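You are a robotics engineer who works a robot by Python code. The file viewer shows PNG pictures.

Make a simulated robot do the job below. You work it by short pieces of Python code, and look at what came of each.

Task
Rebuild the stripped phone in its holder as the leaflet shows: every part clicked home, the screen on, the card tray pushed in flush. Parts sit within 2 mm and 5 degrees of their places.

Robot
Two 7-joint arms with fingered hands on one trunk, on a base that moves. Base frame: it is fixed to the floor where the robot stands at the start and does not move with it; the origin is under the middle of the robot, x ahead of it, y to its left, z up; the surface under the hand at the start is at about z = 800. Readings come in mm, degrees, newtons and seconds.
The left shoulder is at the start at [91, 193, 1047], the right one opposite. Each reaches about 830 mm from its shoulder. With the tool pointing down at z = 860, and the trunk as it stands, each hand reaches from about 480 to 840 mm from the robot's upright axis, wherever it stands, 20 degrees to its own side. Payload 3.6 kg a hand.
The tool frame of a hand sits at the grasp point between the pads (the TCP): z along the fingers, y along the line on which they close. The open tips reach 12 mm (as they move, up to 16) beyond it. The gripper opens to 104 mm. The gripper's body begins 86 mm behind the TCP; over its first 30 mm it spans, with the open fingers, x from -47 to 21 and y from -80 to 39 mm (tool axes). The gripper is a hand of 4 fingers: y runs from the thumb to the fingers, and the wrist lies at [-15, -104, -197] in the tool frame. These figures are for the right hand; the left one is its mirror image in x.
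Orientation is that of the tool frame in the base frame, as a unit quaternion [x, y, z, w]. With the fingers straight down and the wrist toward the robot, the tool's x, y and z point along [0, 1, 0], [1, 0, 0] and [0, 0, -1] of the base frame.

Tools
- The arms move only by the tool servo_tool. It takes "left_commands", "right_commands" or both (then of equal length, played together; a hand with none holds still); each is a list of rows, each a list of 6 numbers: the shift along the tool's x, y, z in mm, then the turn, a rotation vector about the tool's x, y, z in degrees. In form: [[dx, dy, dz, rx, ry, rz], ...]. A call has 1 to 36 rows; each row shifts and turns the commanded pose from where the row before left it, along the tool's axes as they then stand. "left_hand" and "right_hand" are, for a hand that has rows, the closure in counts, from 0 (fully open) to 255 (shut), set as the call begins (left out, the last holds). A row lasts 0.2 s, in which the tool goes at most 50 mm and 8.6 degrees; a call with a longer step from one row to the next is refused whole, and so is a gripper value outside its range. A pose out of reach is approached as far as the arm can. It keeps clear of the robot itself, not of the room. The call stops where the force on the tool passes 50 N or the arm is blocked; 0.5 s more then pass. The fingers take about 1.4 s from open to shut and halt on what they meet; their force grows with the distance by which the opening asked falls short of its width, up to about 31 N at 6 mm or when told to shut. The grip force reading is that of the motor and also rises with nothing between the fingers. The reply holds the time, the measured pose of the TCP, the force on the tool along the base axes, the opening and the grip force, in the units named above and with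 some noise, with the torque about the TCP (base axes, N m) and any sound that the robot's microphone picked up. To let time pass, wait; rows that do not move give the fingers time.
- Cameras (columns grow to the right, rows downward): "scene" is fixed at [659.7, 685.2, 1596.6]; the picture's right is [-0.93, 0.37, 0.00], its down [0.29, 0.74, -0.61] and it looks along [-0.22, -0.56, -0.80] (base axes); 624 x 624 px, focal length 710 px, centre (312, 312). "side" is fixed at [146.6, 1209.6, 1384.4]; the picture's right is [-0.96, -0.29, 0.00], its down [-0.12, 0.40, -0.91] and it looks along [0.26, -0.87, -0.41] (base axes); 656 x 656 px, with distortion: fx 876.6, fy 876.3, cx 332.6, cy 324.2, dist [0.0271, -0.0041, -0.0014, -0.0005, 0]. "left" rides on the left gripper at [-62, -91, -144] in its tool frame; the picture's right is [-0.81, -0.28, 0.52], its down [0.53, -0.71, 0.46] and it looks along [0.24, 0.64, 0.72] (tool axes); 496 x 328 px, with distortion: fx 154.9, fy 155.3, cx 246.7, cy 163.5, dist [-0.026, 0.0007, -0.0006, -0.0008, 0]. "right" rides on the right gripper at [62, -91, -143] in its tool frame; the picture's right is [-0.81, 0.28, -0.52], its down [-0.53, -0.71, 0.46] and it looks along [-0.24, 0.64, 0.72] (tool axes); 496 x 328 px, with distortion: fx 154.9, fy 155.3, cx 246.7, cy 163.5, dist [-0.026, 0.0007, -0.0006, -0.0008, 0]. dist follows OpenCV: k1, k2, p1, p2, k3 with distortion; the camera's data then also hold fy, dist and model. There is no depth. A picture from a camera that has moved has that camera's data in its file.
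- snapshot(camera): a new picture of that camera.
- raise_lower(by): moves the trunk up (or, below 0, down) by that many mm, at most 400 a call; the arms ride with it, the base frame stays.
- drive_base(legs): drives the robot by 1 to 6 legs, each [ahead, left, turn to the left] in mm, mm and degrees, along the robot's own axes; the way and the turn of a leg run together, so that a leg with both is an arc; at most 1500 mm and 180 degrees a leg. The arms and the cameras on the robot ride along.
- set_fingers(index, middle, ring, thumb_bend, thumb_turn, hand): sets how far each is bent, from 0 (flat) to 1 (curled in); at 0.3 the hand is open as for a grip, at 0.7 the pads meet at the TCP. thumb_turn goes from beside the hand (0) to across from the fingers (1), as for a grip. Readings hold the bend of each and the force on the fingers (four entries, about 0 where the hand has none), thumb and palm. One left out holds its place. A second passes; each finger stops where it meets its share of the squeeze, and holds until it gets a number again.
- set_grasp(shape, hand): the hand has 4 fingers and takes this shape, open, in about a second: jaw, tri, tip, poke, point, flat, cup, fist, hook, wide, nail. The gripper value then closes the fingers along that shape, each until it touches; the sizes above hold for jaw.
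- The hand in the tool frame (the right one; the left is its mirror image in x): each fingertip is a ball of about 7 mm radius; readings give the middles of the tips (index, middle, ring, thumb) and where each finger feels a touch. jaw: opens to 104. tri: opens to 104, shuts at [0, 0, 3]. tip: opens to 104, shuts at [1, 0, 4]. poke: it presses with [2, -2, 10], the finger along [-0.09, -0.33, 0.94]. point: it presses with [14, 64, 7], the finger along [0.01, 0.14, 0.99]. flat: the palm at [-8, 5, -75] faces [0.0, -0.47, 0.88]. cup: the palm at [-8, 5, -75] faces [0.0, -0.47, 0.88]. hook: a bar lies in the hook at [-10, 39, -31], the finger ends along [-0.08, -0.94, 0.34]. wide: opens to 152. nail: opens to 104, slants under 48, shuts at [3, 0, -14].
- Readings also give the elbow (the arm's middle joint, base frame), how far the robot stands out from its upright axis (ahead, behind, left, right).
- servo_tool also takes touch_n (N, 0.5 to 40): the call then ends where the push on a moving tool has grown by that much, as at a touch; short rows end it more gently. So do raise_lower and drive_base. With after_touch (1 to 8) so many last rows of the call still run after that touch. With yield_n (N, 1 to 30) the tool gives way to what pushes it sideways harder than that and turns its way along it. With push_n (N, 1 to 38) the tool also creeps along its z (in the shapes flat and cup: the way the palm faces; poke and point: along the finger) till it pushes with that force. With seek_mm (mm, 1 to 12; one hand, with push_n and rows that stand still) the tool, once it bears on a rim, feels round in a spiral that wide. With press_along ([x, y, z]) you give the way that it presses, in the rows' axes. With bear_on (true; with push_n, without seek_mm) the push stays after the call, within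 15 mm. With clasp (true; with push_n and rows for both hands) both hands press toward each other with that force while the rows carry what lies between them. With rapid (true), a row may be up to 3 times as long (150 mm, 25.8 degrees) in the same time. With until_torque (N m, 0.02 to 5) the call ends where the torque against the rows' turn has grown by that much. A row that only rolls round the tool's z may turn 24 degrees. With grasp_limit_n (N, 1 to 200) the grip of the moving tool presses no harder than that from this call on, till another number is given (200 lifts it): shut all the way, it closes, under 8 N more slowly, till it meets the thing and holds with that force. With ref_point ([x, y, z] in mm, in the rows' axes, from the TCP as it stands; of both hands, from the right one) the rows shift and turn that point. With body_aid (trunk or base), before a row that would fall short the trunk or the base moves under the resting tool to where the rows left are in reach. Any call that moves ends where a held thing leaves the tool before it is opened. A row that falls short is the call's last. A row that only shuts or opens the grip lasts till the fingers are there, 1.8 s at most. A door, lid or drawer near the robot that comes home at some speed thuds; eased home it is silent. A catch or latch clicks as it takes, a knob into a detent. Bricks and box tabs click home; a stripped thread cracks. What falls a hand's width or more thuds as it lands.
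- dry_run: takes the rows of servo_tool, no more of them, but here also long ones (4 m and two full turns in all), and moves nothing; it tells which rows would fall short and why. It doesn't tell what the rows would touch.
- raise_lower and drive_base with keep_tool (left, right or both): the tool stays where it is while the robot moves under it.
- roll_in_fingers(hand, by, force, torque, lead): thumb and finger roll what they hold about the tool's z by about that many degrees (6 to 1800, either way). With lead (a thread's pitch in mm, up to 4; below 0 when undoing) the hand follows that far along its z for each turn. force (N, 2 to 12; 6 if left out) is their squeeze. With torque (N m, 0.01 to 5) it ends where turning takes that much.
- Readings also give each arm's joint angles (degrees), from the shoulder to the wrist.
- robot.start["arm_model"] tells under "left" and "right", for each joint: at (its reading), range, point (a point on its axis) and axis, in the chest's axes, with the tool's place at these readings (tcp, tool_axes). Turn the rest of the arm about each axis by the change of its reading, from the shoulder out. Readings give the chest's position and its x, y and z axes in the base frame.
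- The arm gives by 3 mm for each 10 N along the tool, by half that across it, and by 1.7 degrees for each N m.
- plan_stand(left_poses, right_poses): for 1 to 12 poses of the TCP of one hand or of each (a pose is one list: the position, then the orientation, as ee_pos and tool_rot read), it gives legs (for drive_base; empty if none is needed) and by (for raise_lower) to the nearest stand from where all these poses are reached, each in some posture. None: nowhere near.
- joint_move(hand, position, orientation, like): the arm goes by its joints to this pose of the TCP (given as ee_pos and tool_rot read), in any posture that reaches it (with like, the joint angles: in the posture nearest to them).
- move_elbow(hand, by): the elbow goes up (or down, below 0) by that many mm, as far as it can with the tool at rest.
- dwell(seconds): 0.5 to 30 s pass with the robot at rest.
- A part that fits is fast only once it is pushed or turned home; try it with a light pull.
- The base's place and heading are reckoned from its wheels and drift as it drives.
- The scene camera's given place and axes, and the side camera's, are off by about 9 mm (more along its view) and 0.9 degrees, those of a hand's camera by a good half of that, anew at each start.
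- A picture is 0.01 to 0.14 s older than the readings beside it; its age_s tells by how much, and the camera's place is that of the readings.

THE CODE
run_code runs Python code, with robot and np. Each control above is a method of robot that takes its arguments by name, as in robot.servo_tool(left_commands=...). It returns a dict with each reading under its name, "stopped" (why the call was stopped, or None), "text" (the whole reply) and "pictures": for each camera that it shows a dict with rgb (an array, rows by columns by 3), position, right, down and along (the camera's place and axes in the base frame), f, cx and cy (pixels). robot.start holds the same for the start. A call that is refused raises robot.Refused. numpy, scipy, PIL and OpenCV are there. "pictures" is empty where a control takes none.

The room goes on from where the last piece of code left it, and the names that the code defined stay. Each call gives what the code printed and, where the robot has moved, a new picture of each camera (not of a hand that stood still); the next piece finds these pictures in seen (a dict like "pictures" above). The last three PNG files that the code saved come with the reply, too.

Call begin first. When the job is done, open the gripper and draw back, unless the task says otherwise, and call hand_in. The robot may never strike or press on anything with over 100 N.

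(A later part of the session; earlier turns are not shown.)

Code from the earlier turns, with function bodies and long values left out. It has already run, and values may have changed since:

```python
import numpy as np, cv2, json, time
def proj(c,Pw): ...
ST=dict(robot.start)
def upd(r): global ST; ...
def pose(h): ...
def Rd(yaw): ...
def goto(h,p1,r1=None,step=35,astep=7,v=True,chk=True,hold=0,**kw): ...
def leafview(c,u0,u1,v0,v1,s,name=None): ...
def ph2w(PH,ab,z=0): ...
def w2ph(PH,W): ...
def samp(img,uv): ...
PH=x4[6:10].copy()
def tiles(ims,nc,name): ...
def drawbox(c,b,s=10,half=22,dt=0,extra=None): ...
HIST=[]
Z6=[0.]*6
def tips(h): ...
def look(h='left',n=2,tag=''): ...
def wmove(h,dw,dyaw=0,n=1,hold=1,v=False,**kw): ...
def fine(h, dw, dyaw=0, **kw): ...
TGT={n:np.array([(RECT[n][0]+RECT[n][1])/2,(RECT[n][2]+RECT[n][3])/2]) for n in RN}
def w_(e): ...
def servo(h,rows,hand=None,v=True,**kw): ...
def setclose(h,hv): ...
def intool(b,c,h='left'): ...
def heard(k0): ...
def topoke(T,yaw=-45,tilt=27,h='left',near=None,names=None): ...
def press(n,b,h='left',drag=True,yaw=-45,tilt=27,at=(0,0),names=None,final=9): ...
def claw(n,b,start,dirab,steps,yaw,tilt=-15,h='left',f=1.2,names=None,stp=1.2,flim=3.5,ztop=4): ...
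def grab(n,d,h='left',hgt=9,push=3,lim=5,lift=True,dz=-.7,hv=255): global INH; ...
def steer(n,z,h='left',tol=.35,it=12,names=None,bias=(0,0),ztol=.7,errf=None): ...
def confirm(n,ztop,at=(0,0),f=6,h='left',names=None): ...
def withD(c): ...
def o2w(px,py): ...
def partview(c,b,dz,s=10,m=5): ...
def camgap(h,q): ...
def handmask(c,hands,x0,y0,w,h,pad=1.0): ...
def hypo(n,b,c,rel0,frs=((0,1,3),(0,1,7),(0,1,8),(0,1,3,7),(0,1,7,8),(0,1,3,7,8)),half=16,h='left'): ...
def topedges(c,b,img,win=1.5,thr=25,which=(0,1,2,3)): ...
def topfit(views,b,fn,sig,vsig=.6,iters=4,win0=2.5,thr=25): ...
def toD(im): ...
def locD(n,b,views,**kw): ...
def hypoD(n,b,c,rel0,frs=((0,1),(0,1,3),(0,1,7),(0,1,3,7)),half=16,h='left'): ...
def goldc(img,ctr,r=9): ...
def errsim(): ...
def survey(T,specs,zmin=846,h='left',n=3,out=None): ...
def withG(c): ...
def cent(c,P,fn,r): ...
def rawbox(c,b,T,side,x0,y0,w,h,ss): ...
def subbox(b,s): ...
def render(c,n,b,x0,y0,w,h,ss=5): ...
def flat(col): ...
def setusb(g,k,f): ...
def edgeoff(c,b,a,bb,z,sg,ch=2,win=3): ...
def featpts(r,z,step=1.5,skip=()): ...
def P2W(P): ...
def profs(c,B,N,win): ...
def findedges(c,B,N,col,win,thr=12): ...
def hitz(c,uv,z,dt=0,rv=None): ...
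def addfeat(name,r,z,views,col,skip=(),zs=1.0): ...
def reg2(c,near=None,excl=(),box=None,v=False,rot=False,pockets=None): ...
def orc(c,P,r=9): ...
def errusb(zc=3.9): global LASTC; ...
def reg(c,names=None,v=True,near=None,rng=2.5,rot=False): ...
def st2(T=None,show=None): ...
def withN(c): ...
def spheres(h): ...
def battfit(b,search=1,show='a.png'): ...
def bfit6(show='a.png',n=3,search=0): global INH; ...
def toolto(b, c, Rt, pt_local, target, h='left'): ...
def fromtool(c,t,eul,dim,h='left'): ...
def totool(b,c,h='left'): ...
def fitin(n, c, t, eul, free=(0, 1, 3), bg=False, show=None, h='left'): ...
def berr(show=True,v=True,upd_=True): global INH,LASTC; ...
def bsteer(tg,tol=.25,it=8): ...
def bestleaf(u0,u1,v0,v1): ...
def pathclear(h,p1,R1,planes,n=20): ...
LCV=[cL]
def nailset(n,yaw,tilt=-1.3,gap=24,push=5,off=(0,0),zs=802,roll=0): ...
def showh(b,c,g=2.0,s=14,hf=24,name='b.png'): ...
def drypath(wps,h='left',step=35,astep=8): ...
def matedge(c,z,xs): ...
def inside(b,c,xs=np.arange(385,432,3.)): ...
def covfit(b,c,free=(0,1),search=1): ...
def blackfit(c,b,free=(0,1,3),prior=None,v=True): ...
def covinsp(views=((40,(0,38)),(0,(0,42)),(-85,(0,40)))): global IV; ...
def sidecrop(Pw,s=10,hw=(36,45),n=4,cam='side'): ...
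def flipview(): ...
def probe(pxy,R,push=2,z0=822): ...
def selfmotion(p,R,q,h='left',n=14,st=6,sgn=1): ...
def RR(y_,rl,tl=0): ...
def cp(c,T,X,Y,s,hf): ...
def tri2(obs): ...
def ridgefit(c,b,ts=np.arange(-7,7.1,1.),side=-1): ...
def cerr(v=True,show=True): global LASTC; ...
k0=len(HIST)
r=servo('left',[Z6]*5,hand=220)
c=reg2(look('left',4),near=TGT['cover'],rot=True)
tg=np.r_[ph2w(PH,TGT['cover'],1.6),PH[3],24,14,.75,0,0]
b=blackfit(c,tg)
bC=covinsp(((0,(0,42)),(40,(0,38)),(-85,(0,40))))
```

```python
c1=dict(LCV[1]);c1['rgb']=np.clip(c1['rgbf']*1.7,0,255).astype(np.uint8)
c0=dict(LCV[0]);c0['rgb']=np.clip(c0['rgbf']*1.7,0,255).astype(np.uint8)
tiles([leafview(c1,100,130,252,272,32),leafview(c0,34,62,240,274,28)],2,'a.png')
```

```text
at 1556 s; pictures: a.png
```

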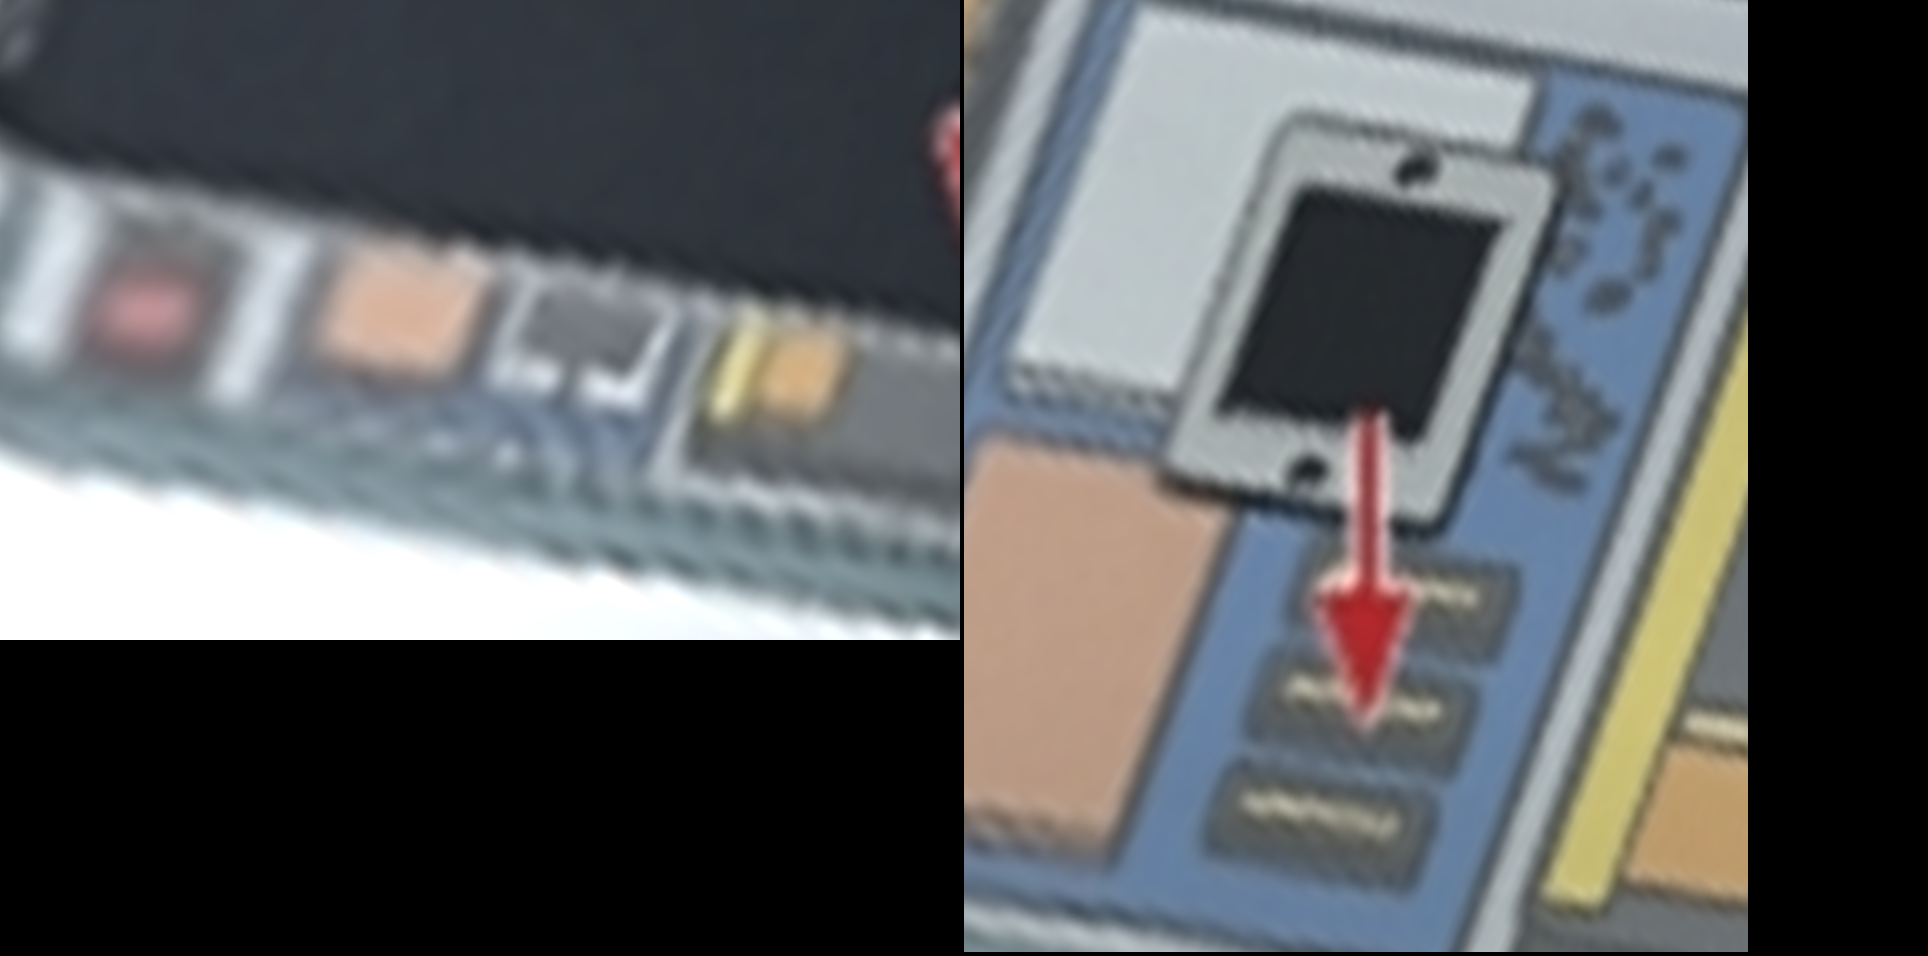

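```python
k0=len(HIST)
goto('left',[500,175,875],Rd(-20),v=False)
upd(robot.set_grasp(shape='tip',hand='left'));setclose('left',223)
Rq=RR(bC[3],-7,0.2);NM=np.array([1.5,-1.0,12.2]);pq=bC[:3]-Rq.apply(NM)
goto('left',pq+[0,0,22],Rq,v=False,step=20);goto('left',pq+[0,0,6],Rq,v=False,step=6,hold=1)
for hg in (3.5,2.2):
    c=reg2(look('left',3),near=TGT['cover'],rot=True,v=False);d=bC[:3]+[0,0,hg]-(c['tcp']+pose('left')[1].apply(NM));print(w2ph(PH,d+PH[:3]));fine('left',d)
r=wmove('left',np.array([0,0,-2.7]),n=7,hold=1,touch_n=.7,v=True);print(tips('left'))
c=reg2(look('left',3),near=TGT['cover'],rot=True,v=False);print('plate in tool',intool(bC,c,'left'));b=blackfit(c,bC);showh(bC,c,g=1.6,s=12,hf=30)
```

```text
[-0.29  0.17 -0.27]
[-0.95 -0.72 -1.94]
t=1567.0 pos=[461.1, 170.2, 841.1] F=[0.5, 0.0, -0.2] w=12.9 gf=0.0
idx [-1.  12.8  4.1] th [ -0.1 -15.2   3. ] ff [0.1, 0.1, 0.1, 0.0, 0.0, 0.0]
plate in tool [ 2.88 -1.39 12.06]
black [0, 1, 3] [ 2.85 -1.   12.06] yaw rel 1.3 [-0.5  0.7] n [ 0 13 12  7] rms 0.1 grow -0.53
at 1567 s; pictures: scene, left, side, b.png
```

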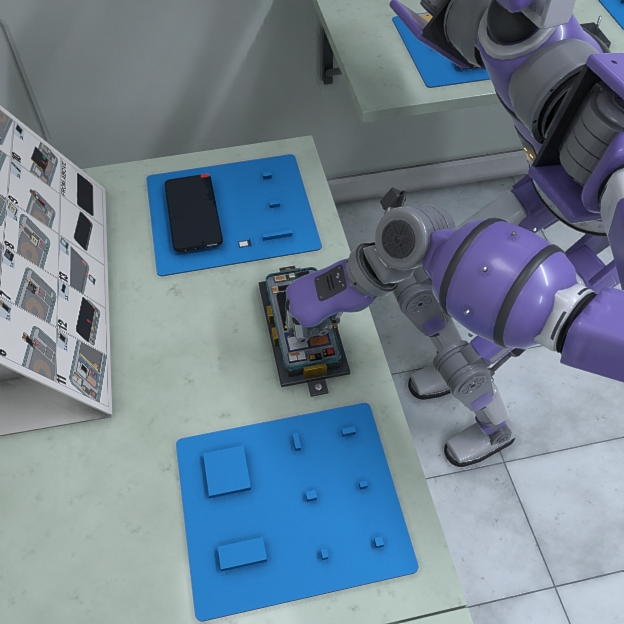

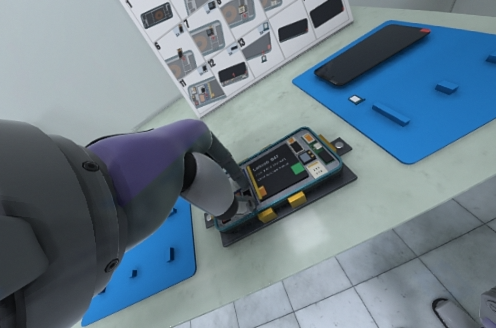

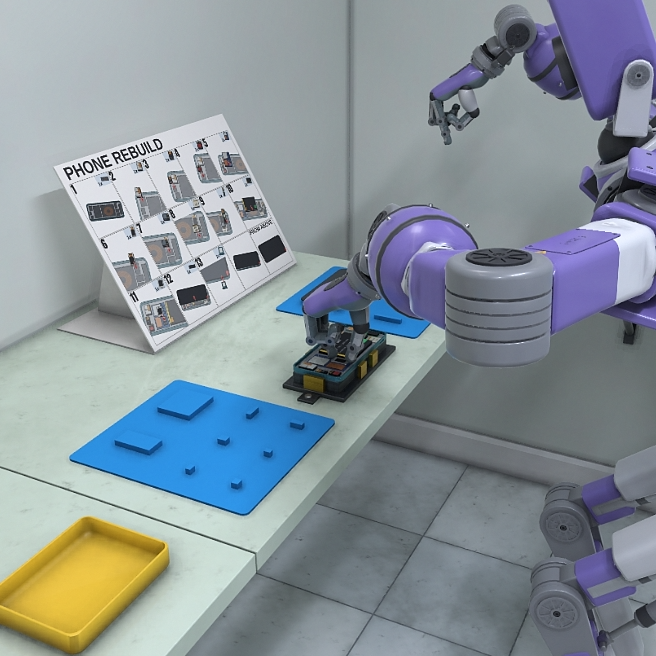

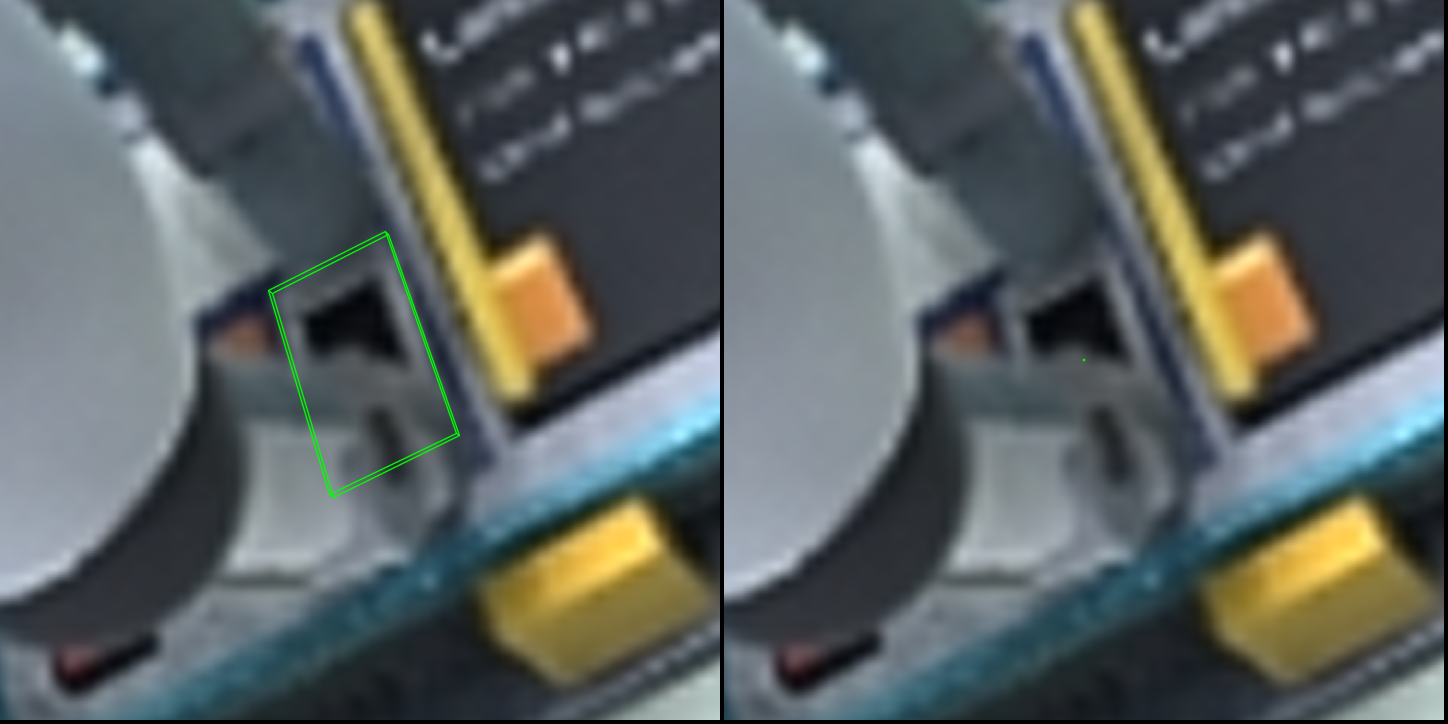

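```python
def covnow(b):
    c=reg2(look('left',4),near=TGT['cover'],rot=True,v=False);bb=blackfit(c,b,v=False);e=w2ph(PH,bb[:3])-np.r_[TGT['cover'],0]
    print('cover',e.round(2),round(bb[3]-PH[3],1),'in tool',intool(bb,c,'left'),'ff',ST['left_finger forces'][0],ST['left_finger forces'][4]);return e,bb,c
e0,b,c=covnow(bC)
for i,st in enumerate([1.6,.6,.6,.6,.6,.6,.6]):
    z=intool(b,c,'left')[2];wmove('left',w_([-st,0,np.clip(12.0-z,-.3,.3)]),n=2,hold=1);e,b,c=covnow(b)
    if e[0]<e0[0]-.85 or heard(k0): break
showh(b,c,g=1.6,s=12,hf=30)
```

```text
cover [ 1.31 -0.34  1.88] -1.1 in tool [ 2.8  -1.05 11.97] ff 0.1 0.0
cover [ 1.27 -0.35  1.88] -1.1 in tool [ 2.7   1.15 12.21] ff 2.7 0.0
cover [ 1.27 -0.34  1.88] -2.0 in tool [ 2.6   1.16 12.15] ff 2.6 0.0
cover [18.31 -1.57  1.88] -5.4 in tool [ 2.43 19.52 12.18] ff 2.7 0.2
Traceback (most recent call last):
  File "code256", line 7, in <module>
    z=intool(b,c,'left')[2];wmove('left',w_([-st,0,np.clip(12.0-z,-.3,.3)]),n=2,hold=1);e,b,c=covnow(b)
                                                                                              ~~~~~~^^^
  File "code256", line 3, in covnow
    c=reg2(look('left',4),near=TGT['cover'],rot=True,v=False);bb=blackfit(c,b,v=False);e=w2ph(PH,bb[:3])-np.r_[TGT['cover'],0]
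                                                                 ~~~~~~~~^^^^^^^^^^^^^
IndexError: too many indices for array: array is 1-dimensional, but 2 were indexed
at 1570 s; pictures: scene, left, side
```

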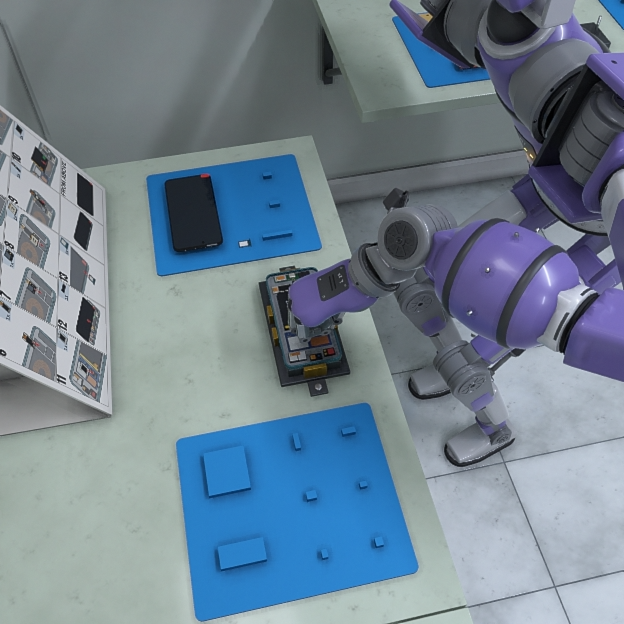

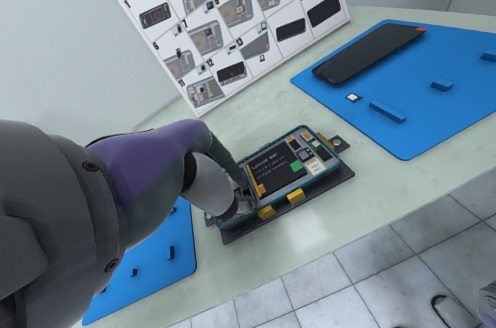

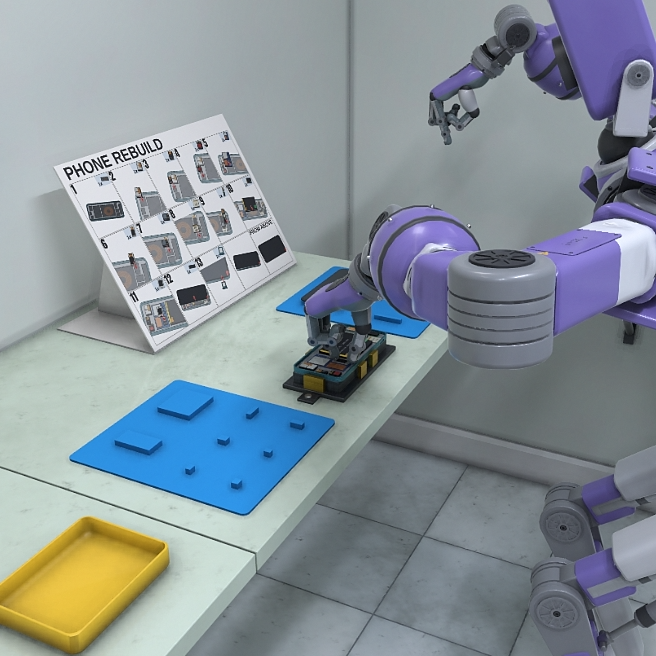

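```python
for x in HIST[k0:][-7:]: print(x[4]['time'],x[4].get('heard'),x[4]['left_finger forces'],x[4].get('left_touch'),x[4]['left_wrist_force'],x[4]['left_fingertips'][0])
print([(x[4]['time'],x[4]['heard']) for x in HIST if 'heard' in x[4]],ST.get('heard'))
c=reg2(look('left',4),near=TGT['cover'],rot=True,v=False);print(intool(bC,c,'left'));showh(bC,c,g=1.8,s=14,hf=26)
```

```text
1564.7 None [0.0, 0.0, 0.0, 0.1, 0.1, 0.1] None [0.3, 0.6, 0.1] [-1.0, 12.8, 4.1]
1565.2 None [0.1, 0.0, 0.0, 0.0, 0.1, 0.0] None [0.4, 0.1, 0.7] [-1.0, 12.8, 4.1]
1567.0 None [0.1, 0.1, 0.1, 0.0, 0.0, 0.0] None [0.5, 0.0, -0.2] [-1.0, 12.8, 4.1]
1567.9 None [2.7, 0.0, 0.0, 0.1, 0.0, 0.0] [[-3.3, 16.4, 12.1], None, None, None] [1.6, -0.5, 2.2] [-1.5, 14.1, 2.8]
1568.5 None [2.6, 0.1, 0.0, 0.0, 0.0, 0.0] [[-2.5, 16.2, 12.0], None, None, None] [0.1, -0.3, 2.4] [-1.5, 14.1, 2.8]
1569.5 None [2.7, 0.0, 0.1, 0.0, 0.2, 0.1] [[-3.3, 14.9, 12.5], None, None, None] [0.9, -0.9, 2.4] [-0.8, 12.3, 4.2]
1570.1 None [3.0, 0.0, 0.1, 0.1, 0.2, 0.0] [[-2.7, 15.4, 13.3], None, None, None] [1.7, -1.2, 2.9] [-0.8, 12.3, 4.2]
[(232.0, 'snap'), (334.3, 'snap'), (426.0, 'snap'), (524.5, 'snap'), (596.1, 'snap'), (660.1, 'snap'), (780.8, 'snap'), (941.3, 'snap'), (1075.9, 'snap')] snap
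[ 2.95  2.1  12.03]
at 1570 s; pictures: b.png
```

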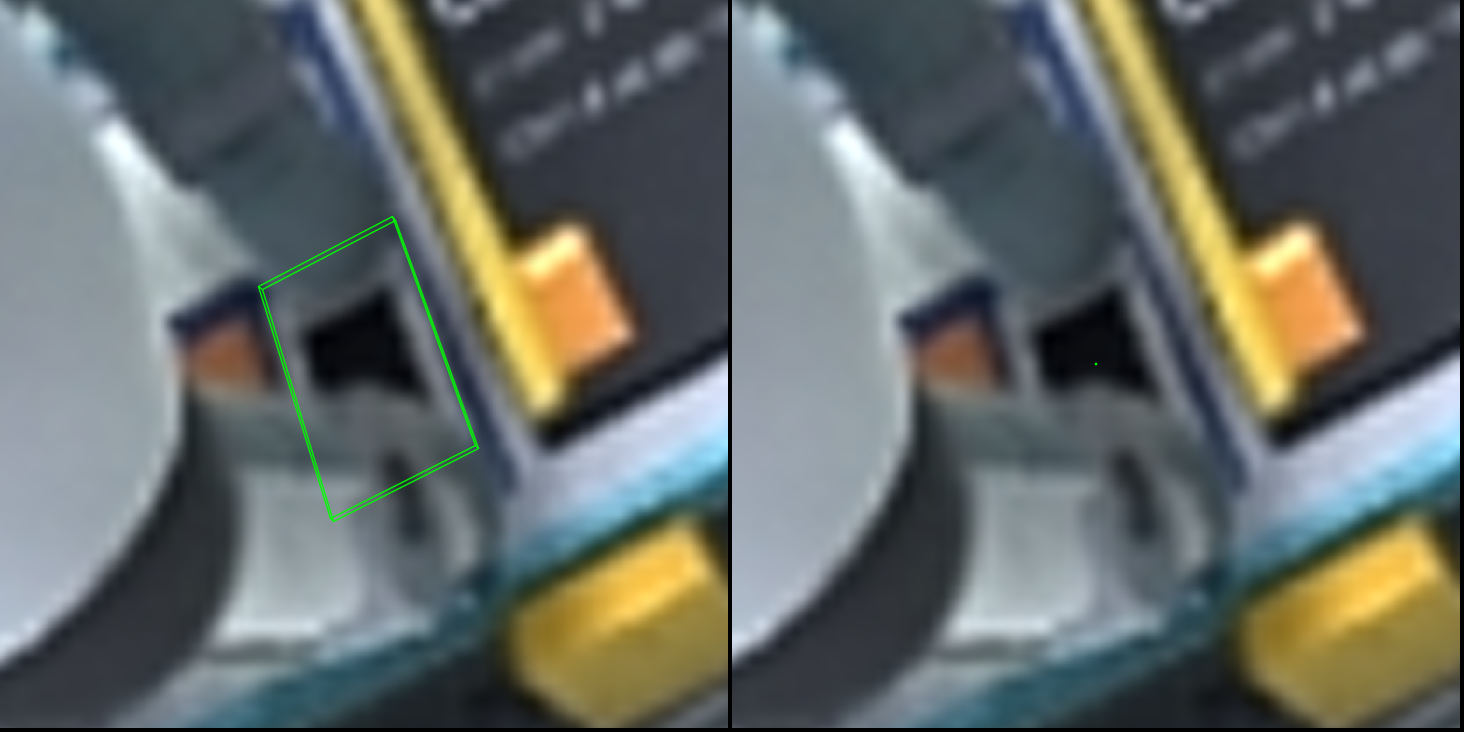

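```python
def faredge():
    c=reg2(look('left',4),near=TGT['cover'],rot=True,v=False);img=c['rgbf'].max(2);As=np.linspace(-11,-3.5,61);o=[]
    for bb in (39.2,40.2,41.2,42.2,43.2,44.2):
        p=samp(img,proj(c,np.array([ph2w(PH,[a_,bb],2.63) for a_ in As])));j=np.argmin(p[:35]);th=p[j]+.5*min(p[j:].max()-p[j],40);k=j+np.argmax(p[j:]>th);o.append(As[k-1]+(th-p[k-1])/(p[k]-p[k-1])*.125)
    print('far edge',np.round(o,2),'centre err',round(np.mean(o)-7.38+14.2,2),ST['left_finger forces'][0],ST.get('left_touch',[0])[0] if ST.get('left_touch') else None);return np.mean(o),c
f0,c=faredge()
for i in range(7):
    wmove('left',w_([-.55,0,.05]),n=2,hold=1);f,c=faredge()
    if f<f0-.8 or heard(k0): break
showh(bC,c,g=1.8,s=14,hf=26);print(heard(k0))
```

```text
far edge [-7.89 -7.78 -7.87 -7.81 -7.74 -7.78] centre err -0.99 3.0 [-2.7, 15.4, 13.3]
far edge [-7.8  -7.63 -7.69 -7.73 -7.52 -7.6 ] centre err -0.84 3.4 [-2.4, 14.5, 12.8]
far edge [-7.75 -7.65 -7.69 -7.63 -7.59 -7.68] centre err -0.85 2.8 [-2.9, 15.6, 11.6]
far edge [-8.53 -8.42 -8.41 -8.44 -8.65 -8.48] centre err -1.67 2.5 [-2.1, 15.2, 11.9]
far edge [-9.35 -9.2  -9.14 -9.27 -9.16 -9.21] centre err -2.4 2.2 [-2.8, 15.2, 12.9]
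[]
at 1574 s; pictures: scene, side, b.png
```

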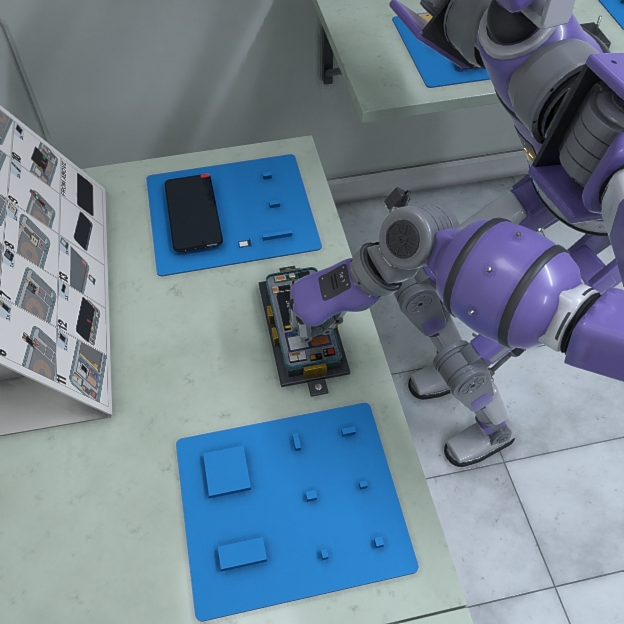

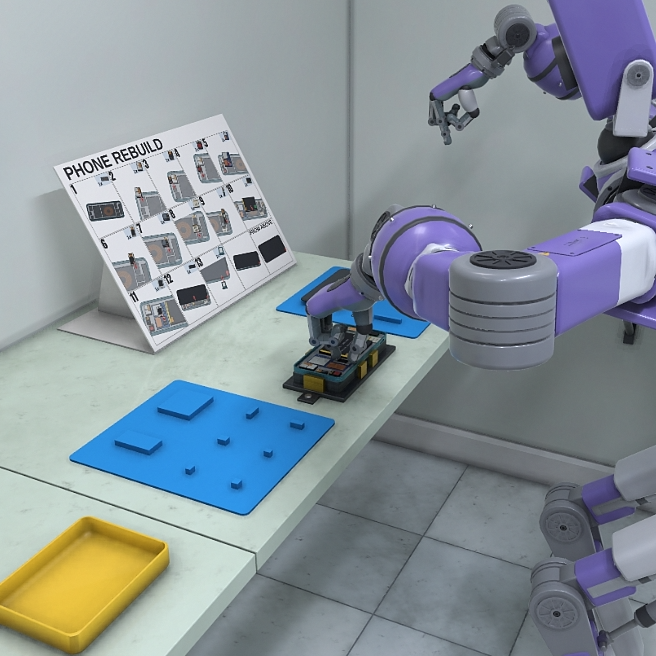

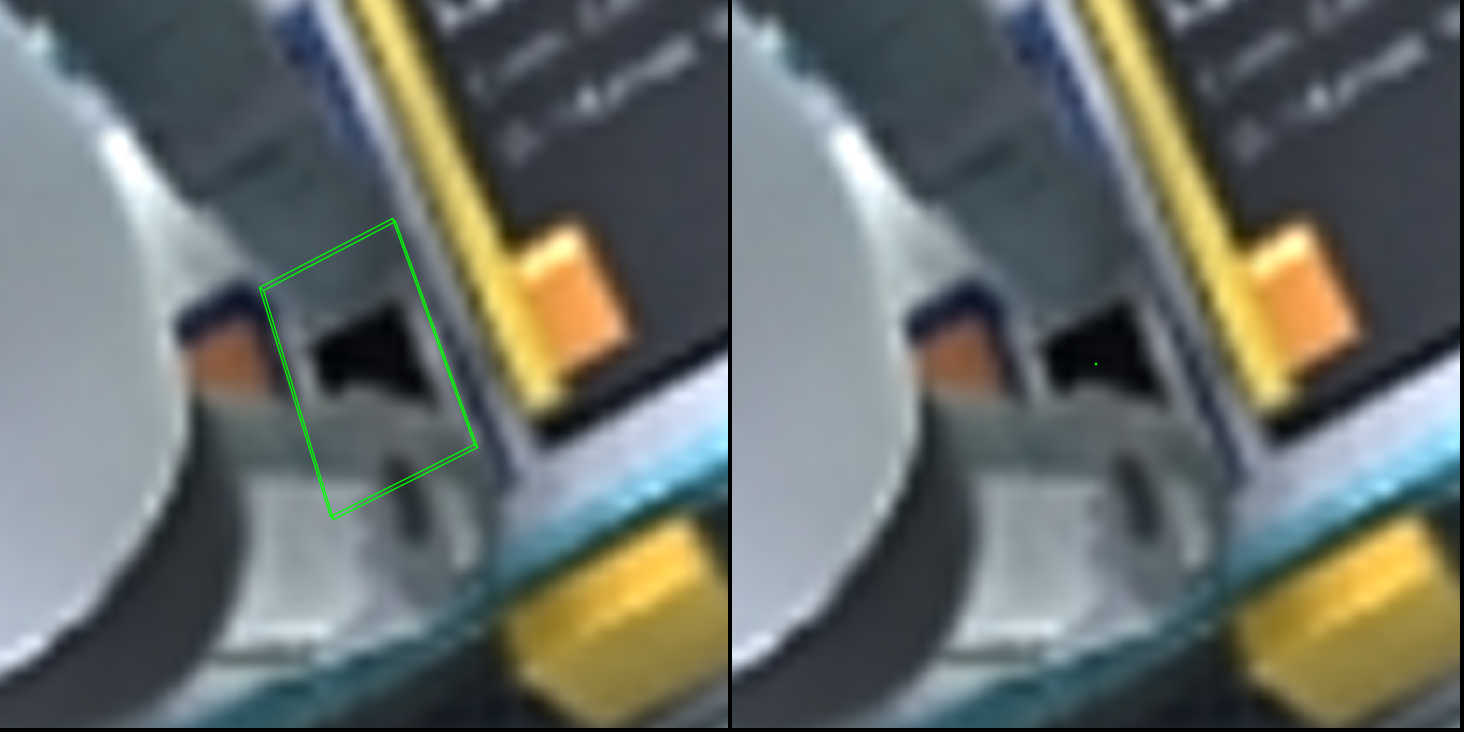

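```python
wmove('left',w_([1.2,0,1.5]),n=2,hold=1);print(tips('left'))
wmove('left',np.array([0,0,8.]),n=2,hold=0);wmove('left',np.array([15,0,25.]),n=2,hold=0)
bC=covinsp(((0,(0,42)),(40,(0,38)),(-85,(0,40))));print(heard(k0))
```

```text
idx [-0.8 12.9  3.8] th [ -0.7 -13.8   3.7] ff [0.0, 0.1, 0.0, 0.0, 4.4, 0.1]
reg2 n 180 of 187 shift [ 0.37 -0.51  1.32] med 0.09
reg2 n 172 of 176 shift [ 0.18 -0.43 -0.18] med 0.08
reg2 n 264 of 315 shift [ 0.66 -0.82  2.31] med 0.08
topfit [457.65 171.5  827.71 -10.88  14.76   9.78   0.75  -0.48   0.52] med 0.04 n 132 
 [[0.0, -0.0, 0.0], [-0.0, 0.0, 0.0], [-0.0, 0.0, -0.0]]
err [-2.14 -0.67  2.04] yaw -1.86 [-0.48  0.52]
[]
at 1584 s; pictures: scene, left, side, b.png
```

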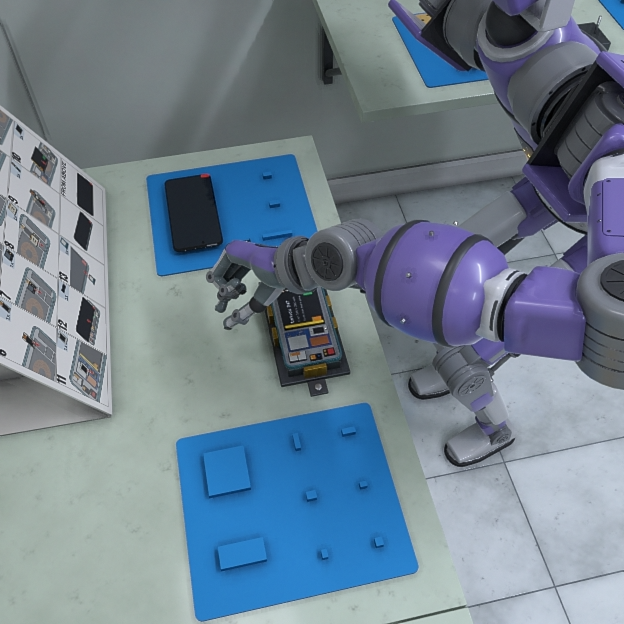

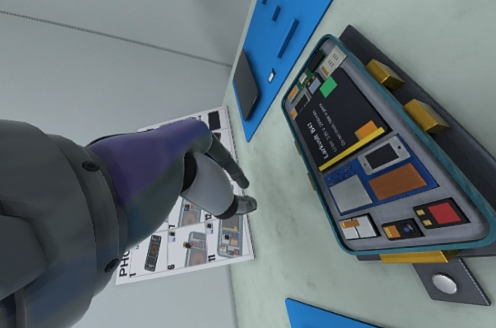

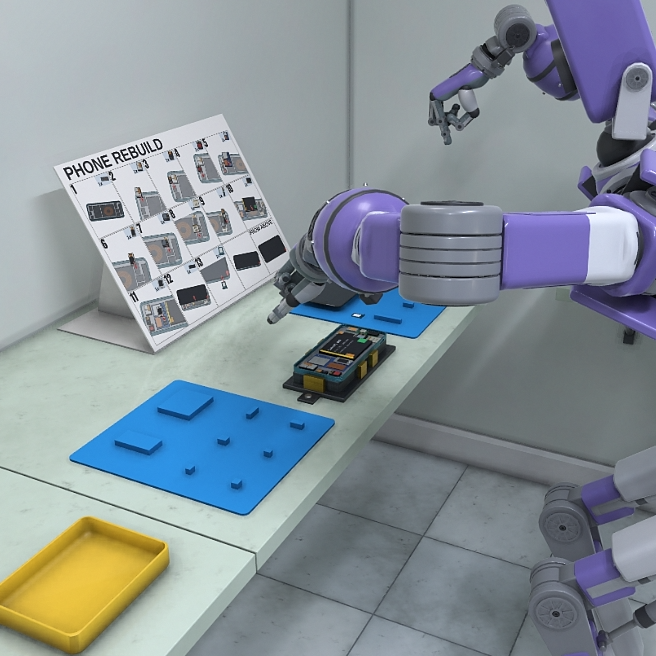

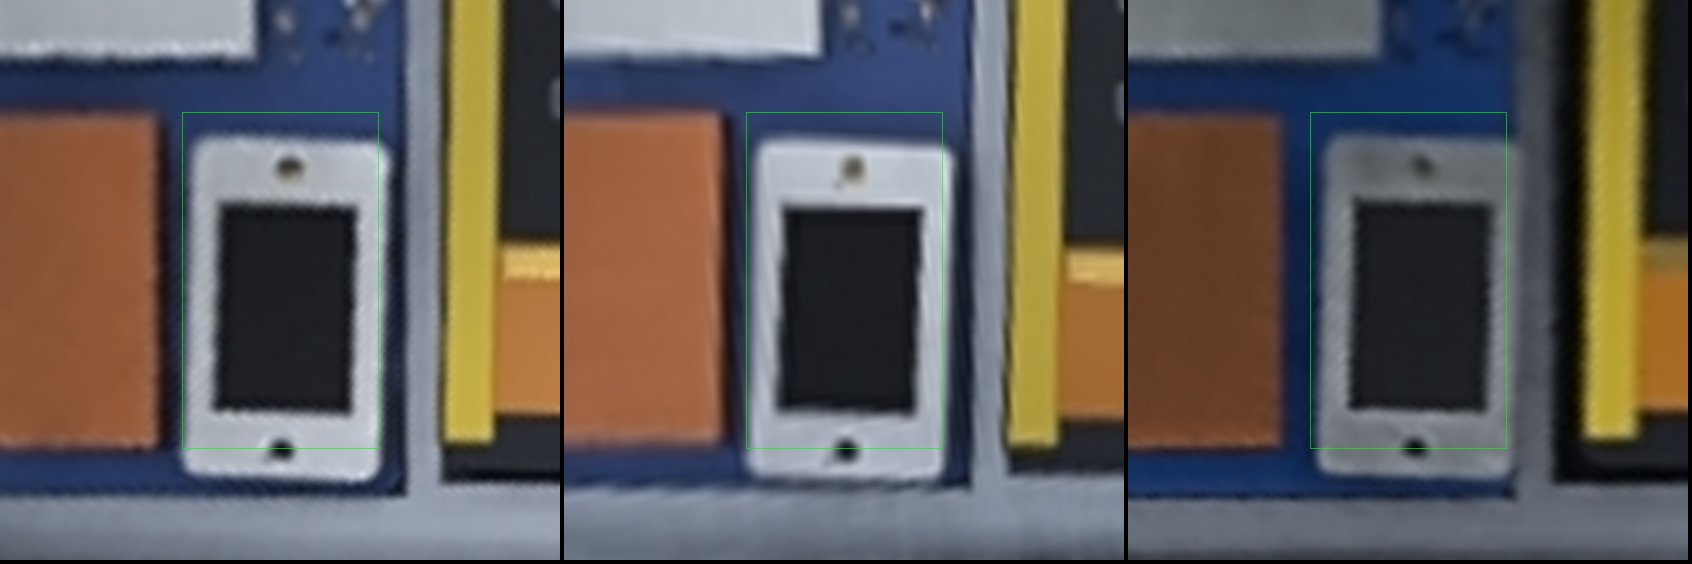

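```python
import inspect as _insp
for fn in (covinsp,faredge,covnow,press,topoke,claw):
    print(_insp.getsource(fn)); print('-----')
print(bC, TGT)
```

```text
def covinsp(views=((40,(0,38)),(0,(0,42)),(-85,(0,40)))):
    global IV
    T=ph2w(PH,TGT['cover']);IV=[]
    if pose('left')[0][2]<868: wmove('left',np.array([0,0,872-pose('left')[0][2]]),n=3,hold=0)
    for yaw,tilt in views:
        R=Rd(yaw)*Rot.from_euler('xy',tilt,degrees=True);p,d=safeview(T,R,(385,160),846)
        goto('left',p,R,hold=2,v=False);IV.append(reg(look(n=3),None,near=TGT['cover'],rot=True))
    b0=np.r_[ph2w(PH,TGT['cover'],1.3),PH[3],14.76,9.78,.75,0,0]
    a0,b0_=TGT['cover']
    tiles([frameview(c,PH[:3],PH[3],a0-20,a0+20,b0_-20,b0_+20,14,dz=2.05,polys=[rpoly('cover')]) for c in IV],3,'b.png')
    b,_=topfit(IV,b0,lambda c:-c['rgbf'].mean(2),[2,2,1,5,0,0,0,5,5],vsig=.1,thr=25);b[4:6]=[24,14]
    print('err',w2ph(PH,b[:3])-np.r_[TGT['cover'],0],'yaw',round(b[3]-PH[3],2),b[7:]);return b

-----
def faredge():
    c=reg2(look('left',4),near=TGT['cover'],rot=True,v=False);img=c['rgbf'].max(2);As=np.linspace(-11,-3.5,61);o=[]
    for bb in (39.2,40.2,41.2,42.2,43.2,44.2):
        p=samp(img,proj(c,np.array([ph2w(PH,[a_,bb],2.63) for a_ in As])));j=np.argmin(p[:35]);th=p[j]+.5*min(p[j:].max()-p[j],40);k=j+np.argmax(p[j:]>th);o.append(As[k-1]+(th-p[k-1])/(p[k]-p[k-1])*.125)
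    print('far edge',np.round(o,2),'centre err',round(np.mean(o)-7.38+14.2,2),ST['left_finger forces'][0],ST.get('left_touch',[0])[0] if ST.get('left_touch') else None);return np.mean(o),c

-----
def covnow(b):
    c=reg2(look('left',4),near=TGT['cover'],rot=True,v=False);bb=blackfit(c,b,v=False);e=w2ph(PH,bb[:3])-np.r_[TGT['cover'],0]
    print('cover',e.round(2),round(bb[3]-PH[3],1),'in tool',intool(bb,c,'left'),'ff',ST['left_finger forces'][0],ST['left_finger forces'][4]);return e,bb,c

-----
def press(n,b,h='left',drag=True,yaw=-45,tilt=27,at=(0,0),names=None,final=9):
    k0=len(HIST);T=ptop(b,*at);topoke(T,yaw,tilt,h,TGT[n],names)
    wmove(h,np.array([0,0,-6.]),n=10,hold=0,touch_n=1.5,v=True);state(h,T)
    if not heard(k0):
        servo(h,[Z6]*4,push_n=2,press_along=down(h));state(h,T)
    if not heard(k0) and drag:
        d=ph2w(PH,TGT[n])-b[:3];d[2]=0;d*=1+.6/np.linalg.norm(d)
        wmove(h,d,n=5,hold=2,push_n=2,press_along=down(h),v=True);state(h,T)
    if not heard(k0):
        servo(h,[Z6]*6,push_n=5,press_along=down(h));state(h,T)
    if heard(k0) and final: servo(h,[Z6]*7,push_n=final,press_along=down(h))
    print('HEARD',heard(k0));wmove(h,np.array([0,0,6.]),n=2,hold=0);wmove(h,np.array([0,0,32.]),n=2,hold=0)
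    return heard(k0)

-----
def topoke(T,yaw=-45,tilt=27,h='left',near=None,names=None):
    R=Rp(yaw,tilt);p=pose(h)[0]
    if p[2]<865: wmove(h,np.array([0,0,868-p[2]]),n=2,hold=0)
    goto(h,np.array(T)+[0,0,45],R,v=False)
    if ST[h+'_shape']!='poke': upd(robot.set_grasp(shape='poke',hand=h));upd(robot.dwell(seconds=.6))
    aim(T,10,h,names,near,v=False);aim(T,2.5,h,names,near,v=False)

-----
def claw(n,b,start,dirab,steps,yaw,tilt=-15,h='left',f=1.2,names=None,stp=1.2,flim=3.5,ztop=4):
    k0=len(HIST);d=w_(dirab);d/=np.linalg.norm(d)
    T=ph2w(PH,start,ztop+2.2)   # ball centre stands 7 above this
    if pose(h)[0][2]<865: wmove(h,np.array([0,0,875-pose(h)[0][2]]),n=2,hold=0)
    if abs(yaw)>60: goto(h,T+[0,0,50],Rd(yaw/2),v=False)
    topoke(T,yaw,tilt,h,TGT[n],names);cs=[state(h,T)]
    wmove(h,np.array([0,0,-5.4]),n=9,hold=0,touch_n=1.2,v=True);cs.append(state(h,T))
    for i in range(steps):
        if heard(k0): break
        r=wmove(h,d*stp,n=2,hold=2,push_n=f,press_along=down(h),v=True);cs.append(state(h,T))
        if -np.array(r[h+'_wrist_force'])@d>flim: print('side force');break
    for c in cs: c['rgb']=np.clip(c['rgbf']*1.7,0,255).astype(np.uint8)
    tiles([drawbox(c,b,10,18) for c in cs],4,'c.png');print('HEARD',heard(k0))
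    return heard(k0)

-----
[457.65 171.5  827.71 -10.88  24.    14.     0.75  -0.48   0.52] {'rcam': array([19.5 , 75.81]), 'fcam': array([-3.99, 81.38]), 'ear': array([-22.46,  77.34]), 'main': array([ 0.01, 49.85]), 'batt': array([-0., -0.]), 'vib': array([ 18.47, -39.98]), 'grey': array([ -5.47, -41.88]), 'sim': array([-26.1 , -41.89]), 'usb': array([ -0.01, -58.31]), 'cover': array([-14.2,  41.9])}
at 1584 s; pictures: none, as the robot has not moved
```

```python
for h_,rows,hand,kw,r in HIST[-40:]:
    rr=np.array(rows)
    print(round(r.get('time',0),1) if 'time' in r else '',len(rows),rr.sum(0).round(1),hand,{k:(np.round(v,1).tolist() if not isinstance(v,(int,float,bool)) else v) for k,v in kw.items()},w2ph(PH,np.array(r['left_ee_pos'])),r['left_finger forces'],r['stopped'])
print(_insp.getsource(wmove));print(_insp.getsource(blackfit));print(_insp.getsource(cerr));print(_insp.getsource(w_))
print(tips('left'),NM if 'NM' in globals() else None)
```

```text
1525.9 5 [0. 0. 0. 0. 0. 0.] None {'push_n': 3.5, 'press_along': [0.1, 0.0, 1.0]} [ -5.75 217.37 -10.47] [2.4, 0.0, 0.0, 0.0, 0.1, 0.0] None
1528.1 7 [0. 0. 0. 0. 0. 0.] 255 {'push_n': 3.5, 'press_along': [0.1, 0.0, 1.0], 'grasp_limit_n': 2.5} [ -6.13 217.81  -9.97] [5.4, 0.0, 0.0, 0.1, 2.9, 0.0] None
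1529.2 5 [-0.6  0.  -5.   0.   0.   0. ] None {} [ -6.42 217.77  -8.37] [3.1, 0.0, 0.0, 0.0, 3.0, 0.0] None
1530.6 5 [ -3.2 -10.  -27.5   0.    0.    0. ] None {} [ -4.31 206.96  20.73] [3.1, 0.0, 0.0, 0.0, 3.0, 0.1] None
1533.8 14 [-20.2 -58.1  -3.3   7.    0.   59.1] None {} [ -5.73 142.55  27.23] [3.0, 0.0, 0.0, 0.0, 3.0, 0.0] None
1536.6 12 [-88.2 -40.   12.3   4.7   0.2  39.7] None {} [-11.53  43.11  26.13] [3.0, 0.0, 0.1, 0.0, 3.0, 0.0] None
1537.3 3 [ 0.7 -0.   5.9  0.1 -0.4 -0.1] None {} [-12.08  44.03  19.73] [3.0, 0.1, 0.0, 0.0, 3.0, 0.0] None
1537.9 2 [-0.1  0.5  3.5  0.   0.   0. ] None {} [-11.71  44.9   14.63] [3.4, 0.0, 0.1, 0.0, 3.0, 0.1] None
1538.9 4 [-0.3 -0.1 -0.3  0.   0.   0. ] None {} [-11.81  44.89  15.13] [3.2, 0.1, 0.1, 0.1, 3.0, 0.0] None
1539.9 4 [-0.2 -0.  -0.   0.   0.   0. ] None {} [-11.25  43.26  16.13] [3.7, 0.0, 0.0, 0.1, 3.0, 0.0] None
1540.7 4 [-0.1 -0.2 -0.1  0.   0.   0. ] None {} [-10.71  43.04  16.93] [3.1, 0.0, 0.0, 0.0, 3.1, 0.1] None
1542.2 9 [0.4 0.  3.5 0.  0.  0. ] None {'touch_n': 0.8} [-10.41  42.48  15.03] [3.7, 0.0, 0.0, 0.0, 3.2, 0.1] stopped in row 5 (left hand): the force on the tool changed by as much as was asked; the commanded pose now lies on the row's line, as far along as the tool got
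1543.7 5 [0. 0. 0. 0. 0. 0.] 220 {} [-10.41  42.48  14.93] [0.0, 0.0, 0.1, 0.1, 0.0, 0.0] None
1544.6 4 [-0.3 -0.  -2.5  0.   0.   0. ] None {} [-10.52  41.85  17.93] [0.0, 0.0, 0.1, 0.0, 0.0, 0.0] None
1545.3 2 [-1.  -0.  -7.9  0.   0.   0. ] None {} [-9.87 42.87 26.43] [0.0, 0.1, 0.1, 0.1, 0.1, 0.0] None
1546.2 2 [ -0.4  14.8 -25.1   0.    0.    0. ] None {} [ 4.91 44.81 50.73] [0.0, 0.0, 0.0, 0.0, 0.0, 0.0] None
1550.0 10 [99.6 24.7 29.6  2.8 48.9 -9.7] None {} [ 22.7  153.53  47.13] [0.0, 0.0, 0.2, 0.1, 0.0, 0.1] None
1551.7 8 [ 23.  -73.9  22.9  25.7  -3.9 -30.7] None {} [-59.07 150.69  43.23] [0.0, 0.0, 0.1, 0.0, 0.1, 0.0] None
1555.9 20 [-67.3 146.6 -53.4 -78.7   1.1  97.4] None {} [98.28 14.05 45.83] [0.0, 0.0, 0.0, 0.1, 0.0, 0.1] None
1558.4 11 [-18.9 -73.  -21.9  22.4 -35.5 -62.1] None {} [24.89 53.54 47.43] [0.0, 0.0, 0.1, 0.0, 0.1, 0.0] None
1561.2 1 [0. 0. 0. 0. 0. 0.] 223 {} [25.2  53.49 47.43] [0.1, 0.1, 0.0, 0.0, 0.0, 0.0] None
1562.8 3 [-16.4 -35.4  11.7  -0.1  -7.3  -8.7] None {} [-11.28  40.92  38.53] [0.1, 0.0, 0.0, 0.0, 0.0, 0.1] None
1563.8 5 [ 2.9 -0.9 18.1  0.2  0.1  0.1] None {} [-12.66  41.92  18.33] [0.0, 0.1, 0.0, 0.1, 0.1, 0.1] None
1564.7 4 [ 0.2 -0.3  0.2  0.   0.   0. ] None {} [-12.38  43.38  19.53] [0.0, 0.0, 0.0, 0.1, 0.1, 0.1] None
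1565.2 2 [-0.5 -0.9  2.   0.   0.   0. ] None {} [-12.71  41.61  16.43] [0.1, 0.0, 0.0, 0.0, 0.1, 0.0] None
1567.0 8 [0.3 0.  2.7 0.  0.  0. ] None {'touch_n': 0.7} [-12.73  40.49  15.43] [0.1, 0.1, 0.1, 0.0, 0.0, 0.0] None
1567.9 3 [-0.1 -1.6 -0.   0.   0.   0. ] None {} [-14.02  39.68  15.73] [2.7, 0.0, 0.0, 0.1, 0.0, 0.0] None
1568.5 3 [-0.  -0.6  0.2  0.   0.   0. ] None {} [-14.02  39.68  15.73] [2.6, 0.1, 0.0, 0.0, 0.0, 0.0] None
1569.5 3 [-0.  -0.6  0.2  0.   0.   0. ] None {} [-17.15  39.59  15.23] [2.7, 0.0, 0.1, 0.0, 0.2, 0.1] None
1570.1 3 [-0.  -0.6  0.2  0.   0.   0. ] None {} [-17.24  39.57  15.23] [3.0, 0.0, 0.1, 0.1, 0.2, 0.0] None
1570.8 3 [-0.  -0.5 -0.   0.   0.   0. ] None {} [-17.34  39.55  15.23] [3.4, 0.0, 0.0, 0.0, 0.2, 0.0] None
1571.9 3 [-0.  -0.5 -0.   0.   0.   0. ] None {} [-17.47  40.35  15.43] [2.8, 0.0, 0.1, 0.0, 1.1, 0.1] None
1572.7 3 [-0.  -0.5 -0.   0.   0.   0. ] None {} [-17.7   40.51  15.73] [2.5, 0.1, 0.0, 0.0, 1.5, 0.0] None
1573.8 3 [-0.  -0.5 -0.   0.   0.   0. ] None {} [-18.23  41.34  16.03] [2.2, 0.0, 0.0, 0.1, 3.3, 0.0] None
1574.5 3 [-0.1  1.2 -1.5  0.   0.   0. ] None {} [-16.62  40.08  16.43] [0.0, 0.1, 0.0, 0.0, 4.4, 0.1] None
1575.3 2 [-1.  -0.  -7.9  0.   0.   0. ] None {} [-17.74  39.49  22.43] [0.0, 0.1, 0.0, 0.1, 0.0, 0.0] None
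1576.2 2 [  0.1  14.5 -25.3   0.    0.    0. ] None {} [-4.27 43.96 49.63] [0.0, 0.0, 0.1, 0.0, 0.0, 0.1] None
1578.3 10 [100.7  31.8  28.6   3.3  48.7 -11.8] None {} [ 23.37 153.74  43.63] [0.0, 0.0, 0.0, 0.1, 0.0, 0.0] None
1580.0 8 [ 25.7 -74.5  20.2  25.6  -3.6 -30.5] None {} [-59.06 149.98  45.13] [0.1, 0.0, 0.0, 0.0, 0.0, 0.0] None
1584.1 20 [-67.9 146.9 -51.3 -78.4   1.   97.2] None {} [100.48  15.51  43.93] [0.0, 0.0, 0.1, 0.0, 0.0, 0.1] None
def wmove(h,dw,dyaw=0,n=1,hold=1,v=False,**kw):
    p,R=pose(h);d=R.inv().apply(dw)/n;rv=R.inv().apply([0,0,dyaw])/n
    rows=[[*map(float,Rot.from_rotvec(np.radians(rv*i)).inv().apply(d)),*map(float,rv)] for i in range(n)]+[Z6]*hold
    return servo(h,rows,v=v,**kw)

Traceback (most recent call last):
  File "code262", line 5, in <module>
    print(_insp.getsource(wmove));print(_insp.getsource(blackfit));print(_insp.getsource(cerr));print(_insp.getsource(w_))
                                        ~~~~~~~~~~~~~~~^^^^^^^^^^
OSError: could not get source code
at 1584 s; pictures: none, as the robot has not moved
```

View /tmp/b.png

```text
The path /tmp/b.png does not exist. Please provide a valid path.
```

```python
print(NM, tips('left'))
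Rn=RR(PH[3],-7,-2.5)
Tn=ph2w(PH,[-15.3,41.4],2.0)   # nail mid target
pn=Tn-Rn.apply(NM);print(w2ph(PH,pn))
goto('left',pn+[0,0,32],Rn,v=False,hold=1)
goto('left',pn+[0,0,7],Rn,v=False,step=8,hold=2)
c=reg2(look('left',4),near=TGT['cover'],rot=True,v=False)
def nm(c): return w2ph(PH,c['tcp']+pose('left')[1].apply(NM))
print('nail mid',nm(c),tips('left'))
faredge()
c['rgb']=np.clip(c['rgbf']*1.3,0,255).astype(np.uint8)
tiles([drawbox(c,bC,10,18)],1,'c.png')
```

```text
[ 1.5 -1.  12.2] idx [-1.3 13.3  3.6] th [  0.2 -14.8   3.1] ff [0.0, 0.0, 0.1, 0.0, 0.0, 0.1]
[-14.84  41.4   14.32]
nail mid [-13.88  40.92   9.44] idx [-1.3 13.3  3.6] th [  0.2 -14.8   3.1] ff [0.0, 0.0, 0.0, 0.1, 0.1, 0.1]
far edge [-9.66 -9.55 -9.28 -8.86 -8.44 -8.1 ] centre err -2.16 0.0 None
at 1588 s; pictures: scene, left, side, c.png
```

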